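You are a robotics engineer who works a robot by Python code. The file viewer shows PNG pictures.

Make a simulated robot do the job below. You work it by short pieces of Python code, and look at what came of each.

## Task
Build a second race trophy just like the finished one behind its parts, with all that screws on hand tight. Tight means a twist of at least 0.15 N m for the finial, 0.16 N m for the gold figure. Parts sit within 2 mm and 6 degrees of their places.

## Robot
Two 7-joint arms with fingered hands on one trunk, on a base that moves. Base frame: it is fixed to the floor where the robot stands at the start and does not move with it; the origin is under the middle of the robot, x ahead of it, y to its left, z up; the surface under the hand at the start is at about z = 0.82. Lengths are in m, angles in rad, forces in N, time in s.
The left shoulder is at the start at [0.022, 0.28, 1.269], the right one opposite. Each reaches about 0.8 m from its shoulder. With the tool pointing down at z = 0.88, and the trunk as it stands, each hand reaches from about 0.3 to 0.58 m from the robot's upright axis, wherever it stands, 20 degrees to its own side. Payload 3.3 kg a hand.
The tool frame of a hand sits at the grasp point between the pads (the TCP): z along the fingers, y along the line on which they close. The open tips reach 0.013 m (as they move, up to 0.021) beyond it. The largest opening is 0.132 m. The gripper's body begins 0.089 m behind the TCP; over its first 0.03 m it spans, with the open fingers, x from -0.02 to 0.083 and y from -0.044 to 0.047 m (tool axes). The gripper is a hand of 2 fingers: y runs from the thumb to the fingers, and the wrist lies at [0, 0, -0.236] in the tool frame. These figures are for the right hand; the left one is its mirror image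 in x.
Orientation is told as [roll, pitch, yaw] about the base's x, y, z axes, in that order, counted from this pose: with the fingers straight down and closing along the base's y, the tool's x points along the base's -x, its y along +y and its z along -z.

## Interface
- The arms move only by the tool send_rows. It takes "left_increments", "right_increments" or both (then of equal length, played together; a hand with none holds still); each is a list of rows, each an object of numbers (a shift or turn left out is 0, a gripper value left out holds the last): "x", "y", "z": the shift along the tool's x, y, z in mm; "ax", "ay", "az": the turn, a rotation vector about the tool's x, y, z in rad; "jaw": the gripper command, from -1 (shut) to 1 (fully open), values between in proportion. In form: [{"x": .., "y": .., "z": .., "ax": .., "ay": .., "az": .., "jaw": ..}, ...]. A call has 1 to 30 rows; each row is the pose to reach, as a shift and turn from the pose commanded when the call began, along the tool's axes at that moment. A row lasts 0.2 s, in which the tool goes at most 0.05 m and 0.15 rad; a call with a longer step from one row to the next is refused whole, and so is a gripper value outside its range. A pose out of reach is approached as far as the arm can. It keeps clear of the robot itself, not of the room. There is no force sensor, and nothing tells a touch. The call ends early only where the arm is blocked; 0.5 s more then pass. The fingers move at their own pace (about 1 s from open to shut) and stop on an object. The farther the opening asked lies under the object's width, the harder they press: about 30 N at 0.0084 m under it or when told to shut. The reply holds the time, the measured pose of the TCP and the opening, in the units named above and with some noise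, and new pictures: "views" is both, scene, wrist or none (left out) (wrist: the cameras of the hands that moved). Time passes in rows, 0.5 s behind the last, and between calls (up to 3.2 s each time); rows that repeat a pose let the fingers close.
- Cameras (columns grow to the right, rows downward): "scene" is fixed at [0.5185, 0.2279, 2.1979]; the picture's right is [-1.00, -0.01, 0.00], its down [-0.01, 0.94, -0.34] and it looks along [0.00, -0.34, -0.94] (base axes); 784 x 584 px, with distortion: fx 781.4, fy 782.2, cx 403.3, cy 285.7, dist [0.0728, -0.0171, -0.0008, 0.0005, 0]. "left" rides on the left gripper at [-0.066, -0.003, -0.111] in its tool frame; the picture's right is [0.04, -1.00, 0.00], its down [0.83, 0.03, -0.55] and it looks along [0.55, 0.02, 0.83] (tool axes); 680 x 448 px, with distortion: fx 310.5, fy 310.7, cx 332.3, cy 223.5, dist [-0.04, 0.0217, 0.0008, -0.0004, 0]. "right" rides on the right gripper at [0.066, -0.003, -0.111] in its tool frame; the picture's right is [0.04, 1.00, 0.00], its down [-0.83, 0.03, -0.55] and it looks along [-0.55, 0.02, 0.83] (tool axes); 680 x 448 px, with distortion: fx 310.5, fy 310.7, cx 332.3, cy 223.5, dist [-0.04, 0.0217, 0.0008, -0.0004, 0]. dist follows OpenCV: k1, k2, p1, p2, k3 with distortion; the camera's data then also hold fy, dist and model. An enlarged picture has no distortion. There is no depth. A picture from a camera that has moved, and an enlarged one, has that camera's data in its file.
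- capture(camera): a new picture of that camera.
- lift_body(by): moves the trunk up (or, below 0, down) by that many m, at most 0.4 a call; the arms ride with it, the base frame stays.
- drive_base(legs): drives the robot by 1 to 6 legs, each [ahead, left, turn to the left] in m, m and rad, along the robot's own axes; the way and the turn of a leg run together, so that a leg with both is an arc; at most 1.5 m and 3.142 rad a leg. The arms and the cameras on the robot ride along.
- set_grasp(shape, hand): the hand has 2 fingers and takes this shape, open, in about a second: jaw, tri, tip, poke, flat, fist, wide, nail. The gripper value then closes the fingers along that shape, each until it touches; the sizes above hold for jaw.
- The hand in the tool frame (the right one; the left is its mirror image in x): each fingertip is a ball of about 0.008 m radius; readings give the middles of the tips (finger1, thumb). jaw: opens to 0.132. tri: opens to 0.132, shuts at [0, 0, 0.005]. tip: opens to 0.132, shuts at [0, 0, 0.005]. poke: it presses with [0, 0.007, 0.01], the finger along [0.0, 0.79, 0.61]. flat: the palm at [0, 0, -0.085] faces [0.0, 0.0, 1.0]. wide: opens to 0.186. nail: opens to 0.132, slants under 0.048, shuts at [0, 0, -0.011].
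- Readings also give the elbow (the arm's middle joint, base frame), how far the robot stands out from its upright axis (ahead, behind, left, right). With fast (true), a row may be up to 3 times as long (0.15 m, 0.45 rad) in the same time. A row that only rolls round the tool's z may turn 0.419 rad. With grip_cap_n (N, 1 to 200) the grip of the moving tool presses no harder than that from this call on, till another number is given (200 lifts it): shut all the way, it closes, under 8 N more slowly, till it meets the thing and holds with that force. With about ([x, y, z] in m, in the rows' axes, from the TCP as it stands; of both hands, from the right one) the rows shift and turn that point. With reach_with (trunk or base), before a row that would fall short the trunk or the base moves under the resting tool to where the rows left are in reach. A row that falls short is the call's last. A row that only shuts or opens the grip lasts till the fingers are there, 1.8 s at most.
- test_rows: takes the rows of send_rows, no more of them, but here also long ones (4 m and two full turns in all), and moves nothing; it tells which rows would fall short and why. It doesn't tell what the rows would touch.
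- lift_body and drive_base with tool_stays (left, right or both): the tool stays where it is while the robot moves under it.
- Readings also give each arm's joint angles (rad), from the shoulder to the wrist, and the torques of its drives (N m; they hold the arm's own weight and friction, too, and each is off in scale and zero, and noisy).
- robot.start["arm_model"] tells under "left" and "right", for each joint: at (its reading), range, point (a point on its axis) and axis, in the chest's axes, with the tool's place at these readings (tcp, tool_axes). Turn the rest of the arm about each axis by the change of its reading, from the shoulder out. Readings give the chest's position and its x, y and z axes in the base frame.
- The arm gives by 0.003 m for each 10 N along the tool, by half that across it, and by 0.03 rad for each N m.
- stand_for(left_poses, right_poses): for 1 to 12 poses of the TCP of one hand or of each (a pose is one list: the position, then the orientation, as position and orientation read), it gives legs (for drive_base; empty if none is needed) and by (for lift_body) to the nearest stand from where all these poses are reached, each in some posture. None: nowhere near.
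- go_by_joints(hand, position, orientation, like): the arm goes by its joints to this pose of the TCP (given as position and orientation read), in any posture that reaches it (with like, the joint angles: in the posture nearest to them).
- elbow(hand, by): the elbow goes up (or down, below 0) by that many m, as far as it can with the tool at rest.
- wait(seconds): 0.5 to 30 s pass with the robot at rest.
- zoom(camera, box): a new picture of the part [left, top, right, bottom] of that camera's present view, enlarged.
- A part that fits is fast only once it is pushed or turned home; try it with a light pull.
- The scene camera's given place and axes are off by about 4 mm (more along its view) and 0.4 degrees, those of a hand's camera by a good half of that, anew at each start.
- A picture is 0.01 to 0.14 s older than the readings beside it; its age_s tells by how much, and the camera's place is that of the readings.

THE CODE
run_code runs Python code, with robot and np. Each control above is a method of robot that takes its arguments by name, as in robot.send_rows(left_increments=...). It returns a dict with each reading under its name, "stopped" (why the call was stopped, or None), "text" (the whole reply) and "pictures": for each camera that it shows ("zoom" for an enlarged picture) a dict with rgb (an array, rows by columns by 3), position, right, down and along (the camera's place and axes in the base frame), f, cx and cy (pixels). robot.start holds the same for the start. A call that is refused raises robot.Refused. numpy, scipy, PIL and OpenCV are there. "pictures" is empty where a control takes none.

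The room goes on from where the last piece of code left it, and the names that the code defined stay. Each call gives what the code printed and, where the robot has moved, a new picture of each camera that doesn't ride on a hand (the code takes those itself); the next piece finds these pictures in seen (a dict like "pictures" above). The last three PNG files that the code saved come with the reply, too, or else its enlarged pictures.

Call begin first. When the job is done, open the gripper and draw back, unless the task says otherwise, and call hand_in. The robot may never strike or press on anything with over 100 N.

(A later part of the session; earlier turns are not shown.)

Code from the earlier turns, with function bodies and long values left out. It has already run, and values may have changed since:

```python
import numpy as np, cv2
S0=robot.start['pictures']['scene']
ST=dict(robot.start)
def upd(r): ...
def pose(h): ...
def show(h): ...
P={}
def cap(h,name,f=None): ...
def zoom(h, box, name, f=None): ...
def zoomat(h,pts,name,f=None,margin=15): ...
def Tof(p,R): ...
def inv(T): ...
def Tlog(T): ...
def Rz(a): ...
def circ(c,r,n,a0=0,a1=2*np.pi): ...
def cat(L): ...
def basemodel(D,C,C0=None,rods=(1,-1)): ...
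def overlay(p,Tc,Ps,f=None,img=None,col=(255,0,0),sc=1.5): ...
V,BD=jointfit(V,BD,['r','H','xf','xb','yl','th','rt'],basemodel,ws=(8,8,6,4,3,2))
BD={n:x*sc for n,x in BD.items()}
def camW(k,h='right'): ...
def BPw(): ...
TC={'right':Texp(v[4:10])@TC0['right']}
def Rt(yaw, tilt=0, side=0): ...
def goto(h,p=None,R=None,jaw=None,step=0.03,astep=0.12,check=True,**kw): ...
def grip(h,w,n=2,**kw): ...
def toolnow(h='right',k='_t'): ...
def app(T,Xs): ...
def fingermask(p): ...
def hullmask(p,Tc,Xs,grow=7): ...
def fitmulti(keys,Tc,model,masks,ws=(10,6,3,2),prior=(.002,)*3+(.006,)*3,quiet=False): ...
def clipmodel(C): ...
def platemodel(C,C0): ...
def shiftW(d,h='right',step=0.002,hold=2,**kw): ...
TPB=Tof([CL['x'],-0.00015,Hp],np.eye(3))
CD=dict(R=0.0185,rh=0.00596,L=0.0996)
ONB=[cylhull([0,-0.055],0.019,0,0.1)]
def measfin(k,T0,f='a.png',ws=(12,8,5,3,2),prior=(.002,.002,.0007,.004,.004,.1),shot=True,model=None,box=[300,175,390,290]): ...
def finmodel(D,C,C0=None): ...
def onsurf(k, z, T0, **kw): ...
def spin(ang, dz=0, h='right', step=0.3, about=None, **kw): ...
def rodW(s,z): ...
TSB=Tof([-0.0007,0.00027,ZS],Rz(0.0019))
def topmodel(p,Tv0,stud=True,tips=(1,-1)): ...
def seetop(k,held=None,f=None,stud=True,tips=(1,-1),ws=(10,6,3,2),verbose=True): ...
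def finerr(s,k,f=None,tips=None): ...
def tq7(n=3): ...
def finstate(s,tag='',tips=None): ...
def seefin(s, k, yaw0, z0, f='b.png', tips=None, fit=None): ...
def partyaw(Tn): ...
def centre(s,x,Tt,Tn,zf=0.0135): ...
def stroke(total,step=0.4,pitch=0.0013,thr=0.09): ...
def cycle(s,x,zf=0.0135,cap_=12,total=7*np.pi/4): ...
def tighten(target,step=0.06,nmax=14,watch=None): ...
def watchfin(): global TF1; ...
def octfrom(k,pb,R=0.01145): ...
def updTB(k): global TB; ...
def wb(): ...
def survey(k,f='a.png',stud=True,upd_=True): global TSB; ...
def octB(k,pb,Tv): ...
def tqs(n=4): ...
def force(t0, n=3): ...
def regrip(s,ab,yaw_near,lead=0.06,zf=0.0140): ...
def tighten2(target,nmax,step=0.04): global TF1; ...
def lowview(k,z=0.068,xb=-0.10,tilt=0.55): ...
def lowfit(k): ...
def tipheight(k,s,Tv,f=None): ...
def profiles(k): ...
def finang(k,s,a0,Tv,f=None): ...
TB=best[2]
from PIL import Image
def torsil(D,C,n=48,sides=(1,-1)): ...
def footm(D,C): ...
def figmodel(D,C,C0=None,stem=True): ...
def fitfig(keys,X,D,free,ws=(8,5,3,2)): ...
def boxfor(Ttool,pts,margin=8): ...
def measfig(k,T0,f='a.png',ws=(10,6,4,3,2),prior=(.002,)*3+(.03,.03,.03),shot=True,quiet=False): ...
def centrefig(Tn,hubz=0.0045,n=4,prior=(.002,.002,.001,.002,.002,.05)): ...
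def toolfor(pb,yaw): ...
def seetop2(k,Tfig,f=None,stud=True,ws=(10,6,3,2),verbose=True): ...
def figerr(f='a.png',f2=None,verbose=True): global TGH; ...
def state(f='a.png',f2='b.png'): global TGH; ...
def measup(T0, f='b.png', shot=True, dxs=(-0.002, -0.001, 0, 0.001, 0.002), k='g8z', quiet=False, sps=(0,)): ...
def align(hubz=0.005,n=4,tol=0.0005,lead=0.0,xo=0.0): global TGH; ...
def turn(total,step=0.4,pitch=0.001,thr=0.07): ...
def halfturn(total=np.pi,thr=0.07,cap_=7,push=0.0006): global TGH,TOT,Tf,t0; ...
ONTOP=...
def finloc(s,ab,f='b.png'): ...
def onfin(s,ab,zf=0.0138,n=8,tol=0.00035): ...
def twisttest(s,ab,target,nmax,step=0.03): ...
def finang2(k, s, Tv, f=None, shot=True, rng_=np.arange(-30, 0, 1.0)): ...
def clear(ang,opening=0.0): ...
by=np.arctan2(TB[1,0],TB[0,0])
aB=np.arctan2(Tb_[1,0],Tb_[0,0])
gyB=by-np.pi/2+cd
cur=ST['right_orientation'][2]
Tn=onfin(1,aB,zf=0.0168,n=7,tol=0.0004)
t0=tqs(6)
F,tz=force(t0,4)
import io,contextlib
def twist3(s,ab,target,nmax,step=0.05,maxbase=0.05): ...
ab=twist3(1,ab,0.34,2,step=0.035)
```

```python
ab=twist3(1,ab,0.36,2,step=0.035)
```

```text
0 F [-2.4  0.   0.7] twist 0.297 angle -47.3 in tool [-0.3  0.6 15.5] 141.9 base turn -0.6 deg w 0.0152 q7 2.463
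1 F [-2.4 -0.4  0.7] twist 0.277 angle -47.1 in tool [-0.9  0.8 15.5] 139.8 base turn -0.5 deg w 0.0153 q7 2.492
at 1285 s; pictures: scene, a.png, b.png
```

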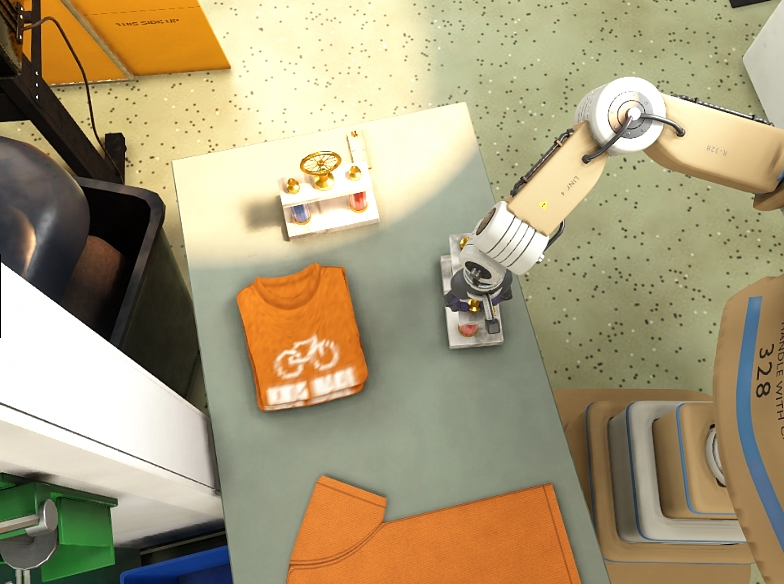

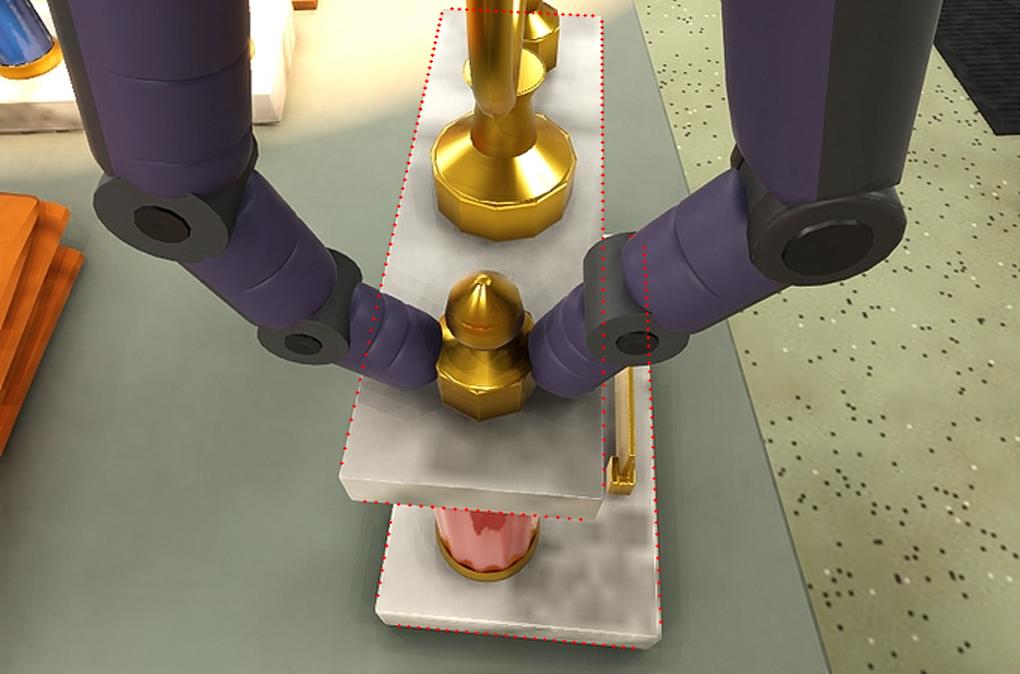

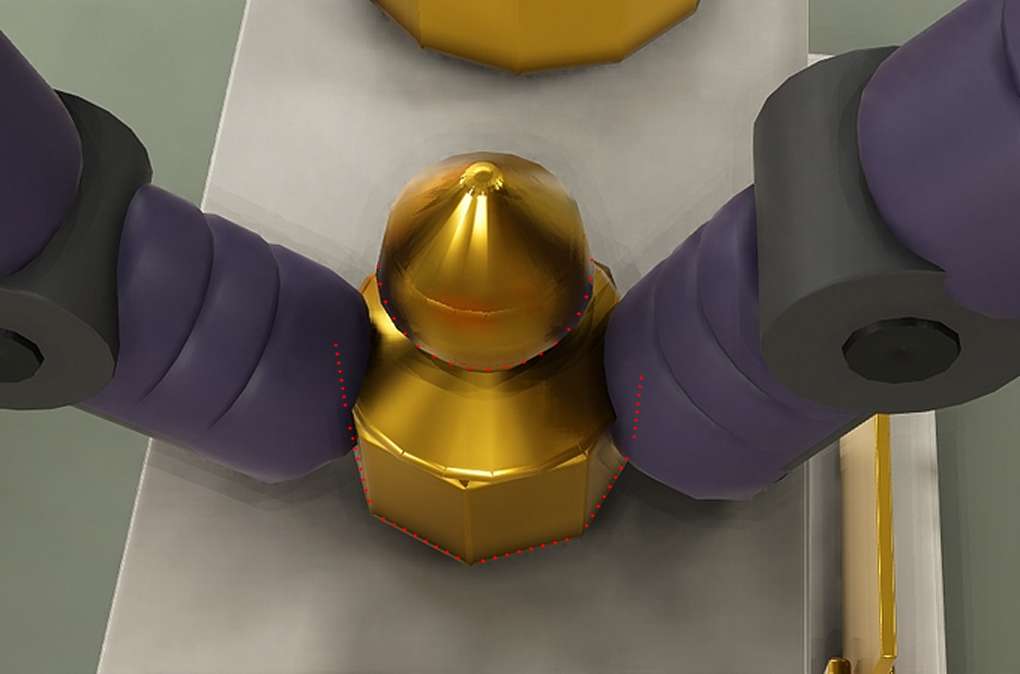

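```python
grip('right',0.036,n=3)
p,R=pose('right')
goto('right',p+[0,0,0.03],R,step=0.008);goto('right',p+[0,0,0.155],R,step=0.02)
goto('right',app(TB,[-0.06,0.02,0.28])[0],Rt(by,0.1),step=0.015)
grip('right',0.12)
goto('right',app(TB,[-0.06,0,0.26])[0],Rt(by,0.1),step=0.015)
survey('f2z','a.png',stud=False);by=np.arctan2(TB[1,0],TB[0,0])
aB=finang2('f3z',1,V['f2z'],'b.png',rng_=np.arange(-66,-25,2.0));aA=finang2('f4z',-1,V['f2z'],None,rng_=np.arange(-30,0,1.5))
TGH=measfig('f5z',inv(toolnow())@TB@TSB@Tof([0,0,0],Rz(-np.pi/2)),'c.png',prior=(.002,.002,.001,.003,.003,.05));Tf=inv(TSB)@V['f2z']@inv(TC['right'])@TGH;print((Tf[:3,3]*1000).round(2),np.degrees(np.arctan2(Tf[1,0],Tf[0,0])))
show('right')
```

```text
grip 0.0364 [[-0.0003, 0.0261, 0.0051], [0.0001, -0.0262, 0.005]]
grip 0.1186 [[0.0003, 0.0686, 0.0048], [-0.0002, -0.0688, 0.0045]]
fit n [140] inl 122 med 0.17 px
base [  1.5   0.5  -0.4  -6.2   0.9 -10.6]
fit n [88] inl 88 med 0.10 px
slab [  0.85  -0.12 114.2    0.02   0.01   0.94]
TB [ 0.4087 -0.2267  0.8429] 0.0863704045668445
finial 1 angle -48.0 score 6.88 off -0.1 -0.6 [np.float32(5.2), np.float32(5.3), np.float32(5.4), np.float32(5.8), np.float32(6.3), np.float32(6.8), np.float32(6.3), np.float32(6.2), np.float32(5.5), np.float32(5.4), np.float32(5.3)]
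finial -1 angle -16.5 score 6.83 off -0.3 -0.6 [np.float32(5.6), np.float32(5.7), np.float32(6.1), np.float32(6.3), np.float32(6.7), np.float32(6.7), np.float32(6.3), np.float32(6.1), np.float32(6.3), np.float32(6.5)]
fit n [127] inl 102 med 0.24 px
foot in tool [-47.44  -0.2  151.73] hub [-54.21  -0.03  82.54] axis [-97.4   2.4] spin deg -89.5
[-0.2  -0.03  0.08] -90.1570270519331
right t 1295.4 p [0.3478, -0.2328, 1.1035] o [0.003, -0.102, 0.094] w 0.1186 q [2.4, 0.59, -2.234, 1.901, -1.161, 0.48, 1.121] tq [8.95, -3.76, 3.46, -2.94, 0.06, -0.06, 0.01]
at 1295 s; pictures: scene, a.png, b.png, c.png
```

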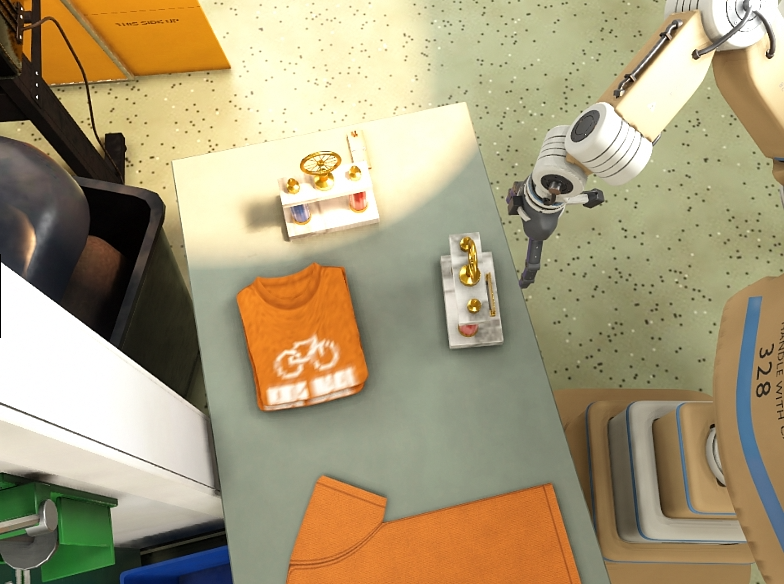

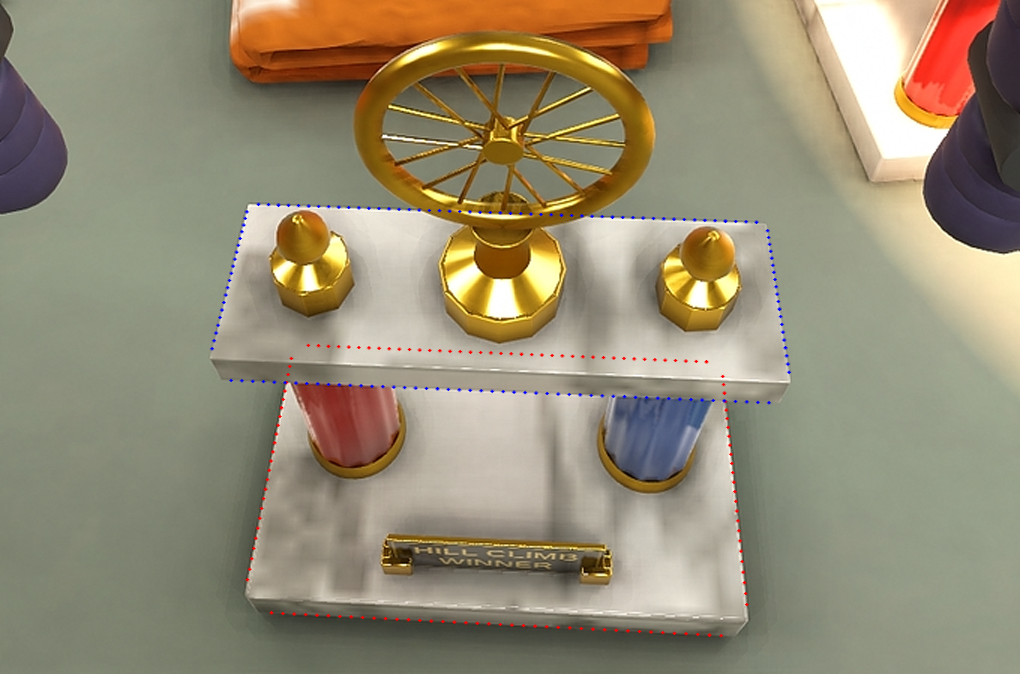

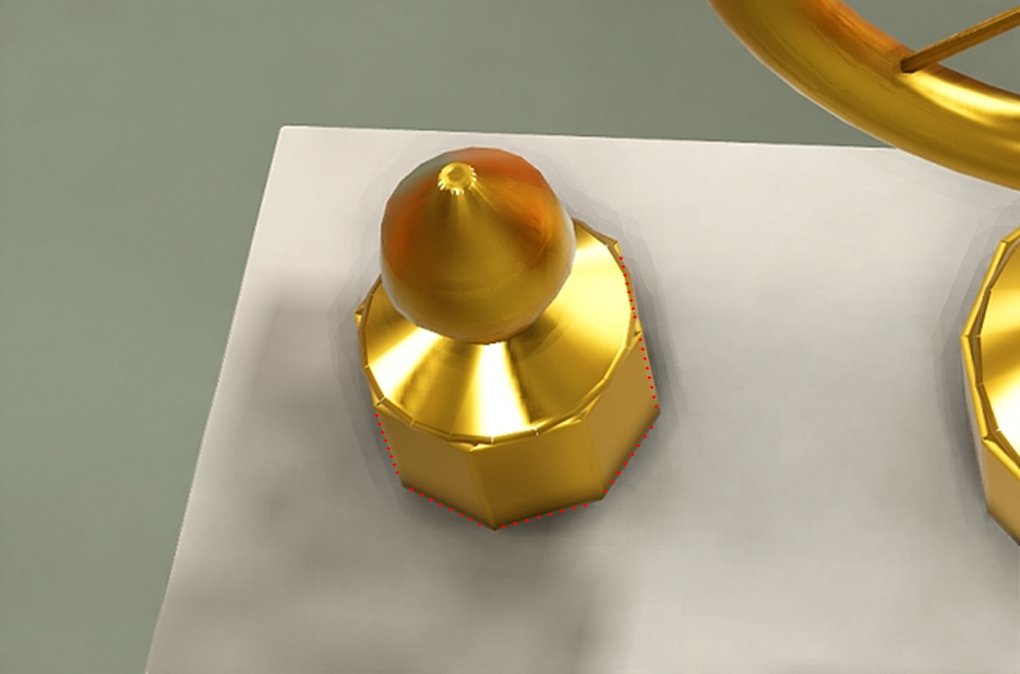

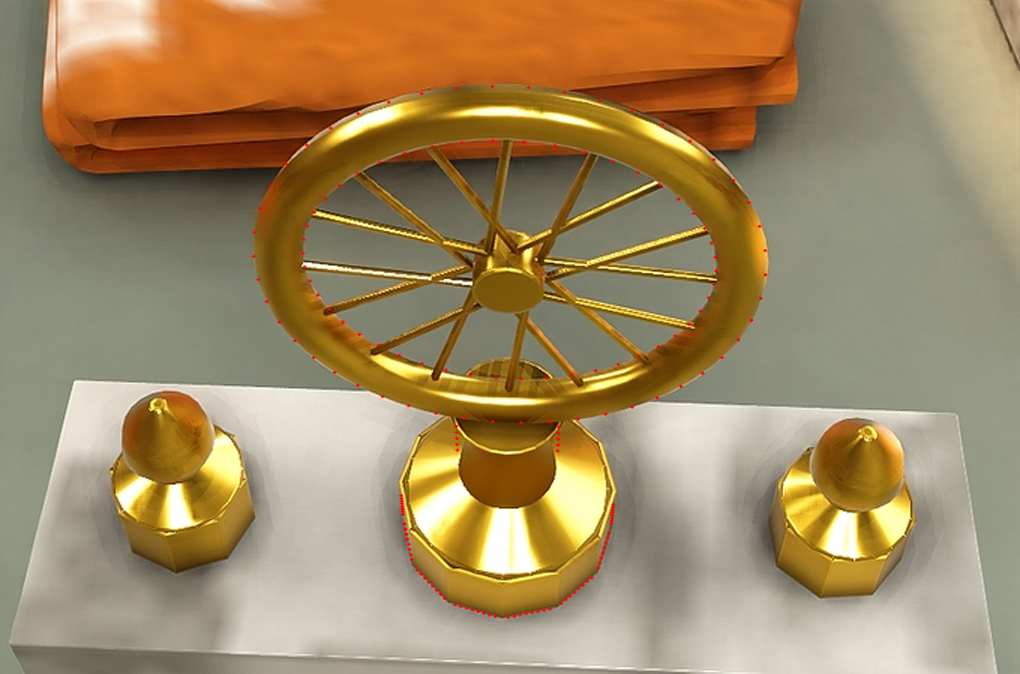

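```python
print(CD); print('TPB',TPB.round(4))
goto('right',app(TB,[-0.085,0,0.20])[0],Rt(by,0.25),step=0.015)
show('right')
cap('right','f6','a.png')
zoomat('right',BPw()+list(app(TB,[[0,.07,.06],[0,-.07,.06]])),'f6z','b.png',6)
```

```text
{'R': 0.0185, 'rh': 0.00596, 'L': 0.0996}
TPB [[ 1.      0.      0.     -0.0459]
 [ 0.      1.      0.     -0.0001]
 [ 0.      0.      1.      0.03  ]
 [ 0.      0.      0.      1.    ]]
right t 1296.8 p [0.3228, -0.2331, 1.0431] o [-0.002, -0.248, 0.093] w 0.1187 q [2.267, 0.744, -2.176, 2.225, -1.124, 0.082, 1.309] tq [7.74, -2.79, 3.36, -2.24, 0.14, -0.27, -0.06]
at 1297 s; pictures: scene, a.png, b.png
```

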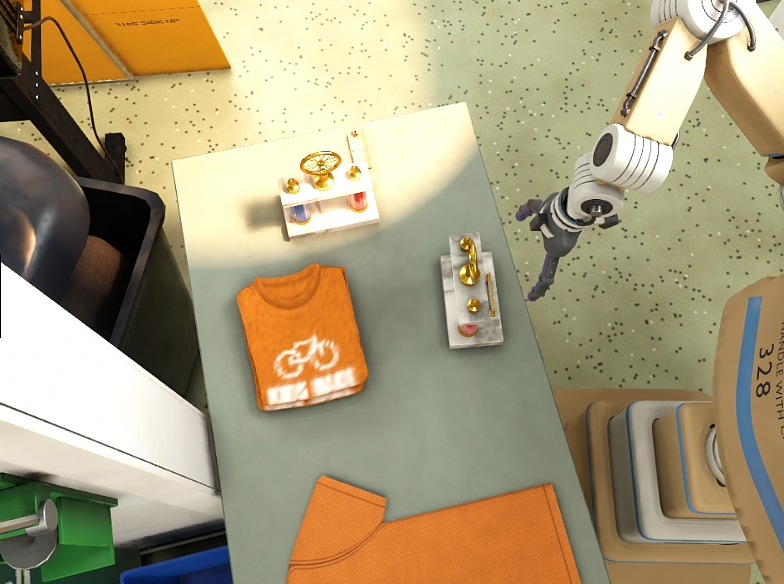

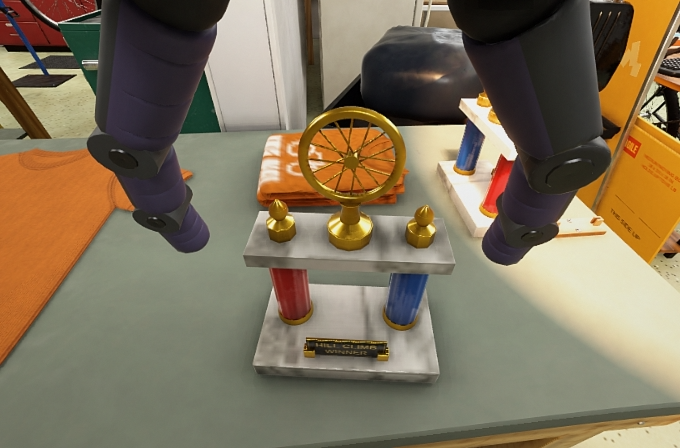

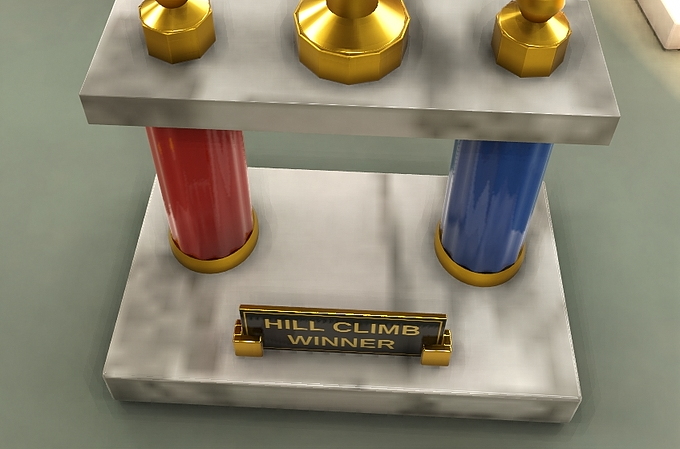

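```python
k='f6z';p_=P[k];Tv0=inv(TB)@camW(k);m=fingermask(p_).copy()
for H_ in ONB+ONTOP: m|=hullmask(p_,Tv0,H_,13)
Tv=fitmulti([k],Tv0,lambda C,C0:cat([basemodel(BD,C,rods=()),clipmodel(C)]),{k:m},prior=(.002,)*3+(.002,.002,.02));im=None
for s in(1,-1):
    T0=Tof([0,s*.055,0],np.eye(3))
    def cm(C,C0): a0=np.arctan2(C[1],C[0]);return circ([0,0,0],CD['R'],50,a0-1.4,a0+1.4)
    Tc=fitmulti([k],inv(T0)@Tv,cm,{},ws=(6,4,3,2),prior=(.003,.003,.00002,.0001,.0001,.0001));print('column',s,((Tv@inv(Tc))[:3,3]*1000).round(2))
    im=overlay(p_,Tc,cm(Tc[:3,3],0)[0],img=im)
Tc=fitmulti([k],inv(TPB)@Tv,platemodel,{},ws=(5,3,2),prior=(.0003,.002,.002,.02,.02,.002));print('plate',(Tlog(inv(TPB)@Tv@inv(Tc))*1000).round(1))
overlay(p_,Tc,platemodel(Tc[:3,3],0)[0],'a.png',img=im,col=(0,255,255));
```

```text
fit n [124] inl 114 med 0.10 px
fit n [50] inl 50 med 0.03 px
column 1 [ 0.81 55.6   0.  ]
fit n [48] inl 48 med 0.04 px
column -1 [  0.78 -54.55   0.  ]
fit n [166] inl 163 med 0.08 px
plate [ 0.3  0.3 -0.9 -4.1  0.6 -0.5]
at 1297 s; pictures: a.png
```

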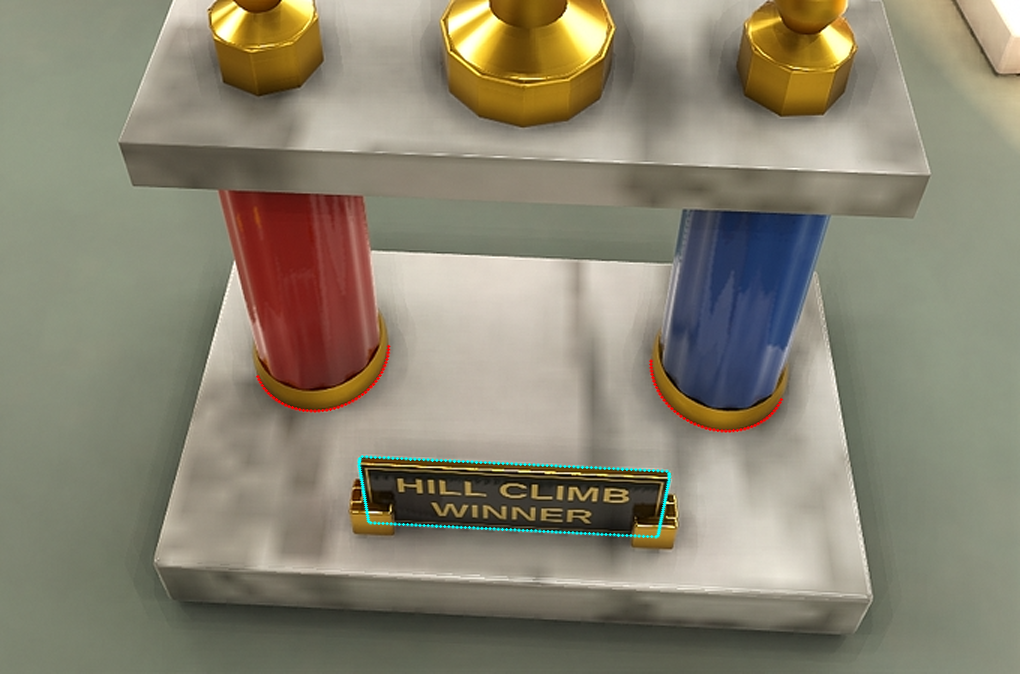

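```python
p,R=pose('right')
goto('right',p+[-0.02,0,0.09],Rt(by,0.1),step=0.02)
upd(robot.send_rows(right_increments=[dict(jaw=1.0)]*2))
upd(robot.drive_base(legs=[[-0.10,0,0]]))
upd(robot.wait(seconds=3))
show('right');show('left')
zoom('scene',[230,100,560,380],'end','a.png');cap('right','endh','b.png')
Image.fromarray(S0['rgb']).save('c.png') if isinstance(S0,dict) and 'rgb' in S0 else None
```

```text
right t 1303.6 p [0.2054, -0.2335, 1.135] o [0.002, -0.098, 0.088] w 0.1315 q [2.482, 0.679, -2.103, 2.053, -1.292, 0.538, 1.201] tq [7.52, -4.02, 3.26, -3.07, 0.05, -0.08, -0.02]
left t 1303.6 p [0.1293, 0.383, 1.147] o [-0.003, 0.003, 0.001] w 0.1319 q [2.742, 0.843, -2.26, 2.251, -1.342, 0.703, -1.913] tq [6.38, -6.73, 5.06, -1.3, 0.06, -0.06, 0.08]
at 1304 s; pictures: scene, a.png, b.png, c.png
```

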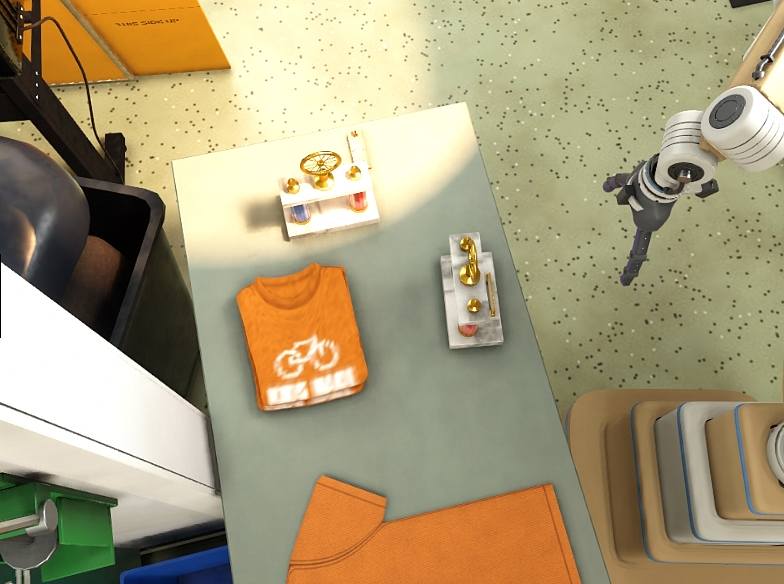

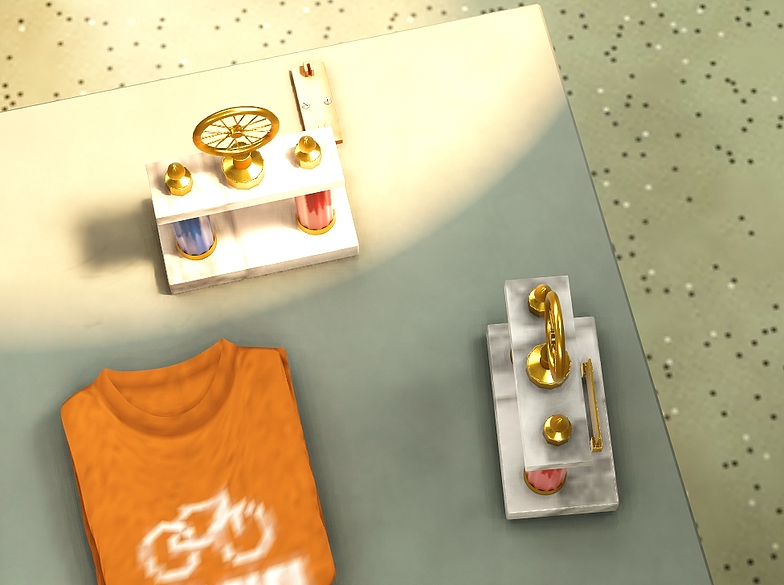

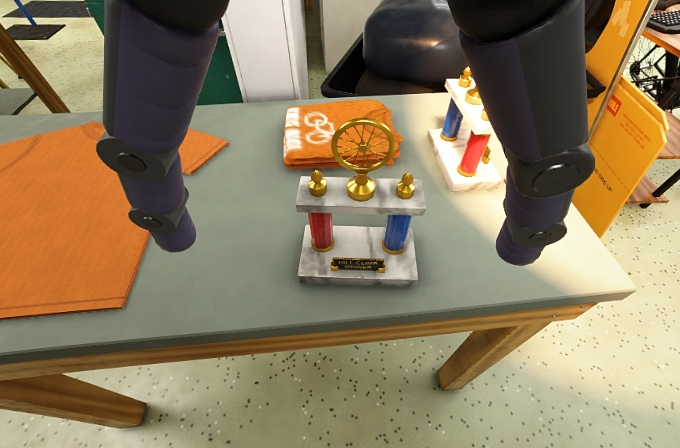

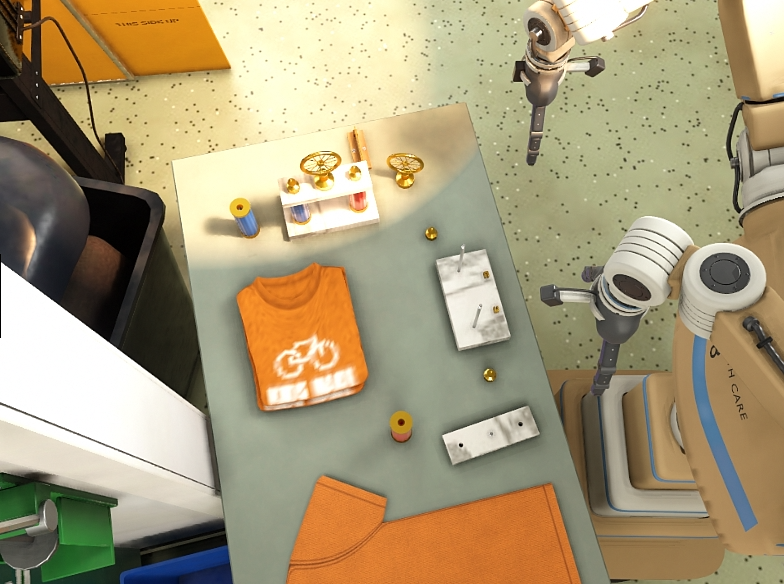

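Request:
hand_in()

```text
Handed in.
```

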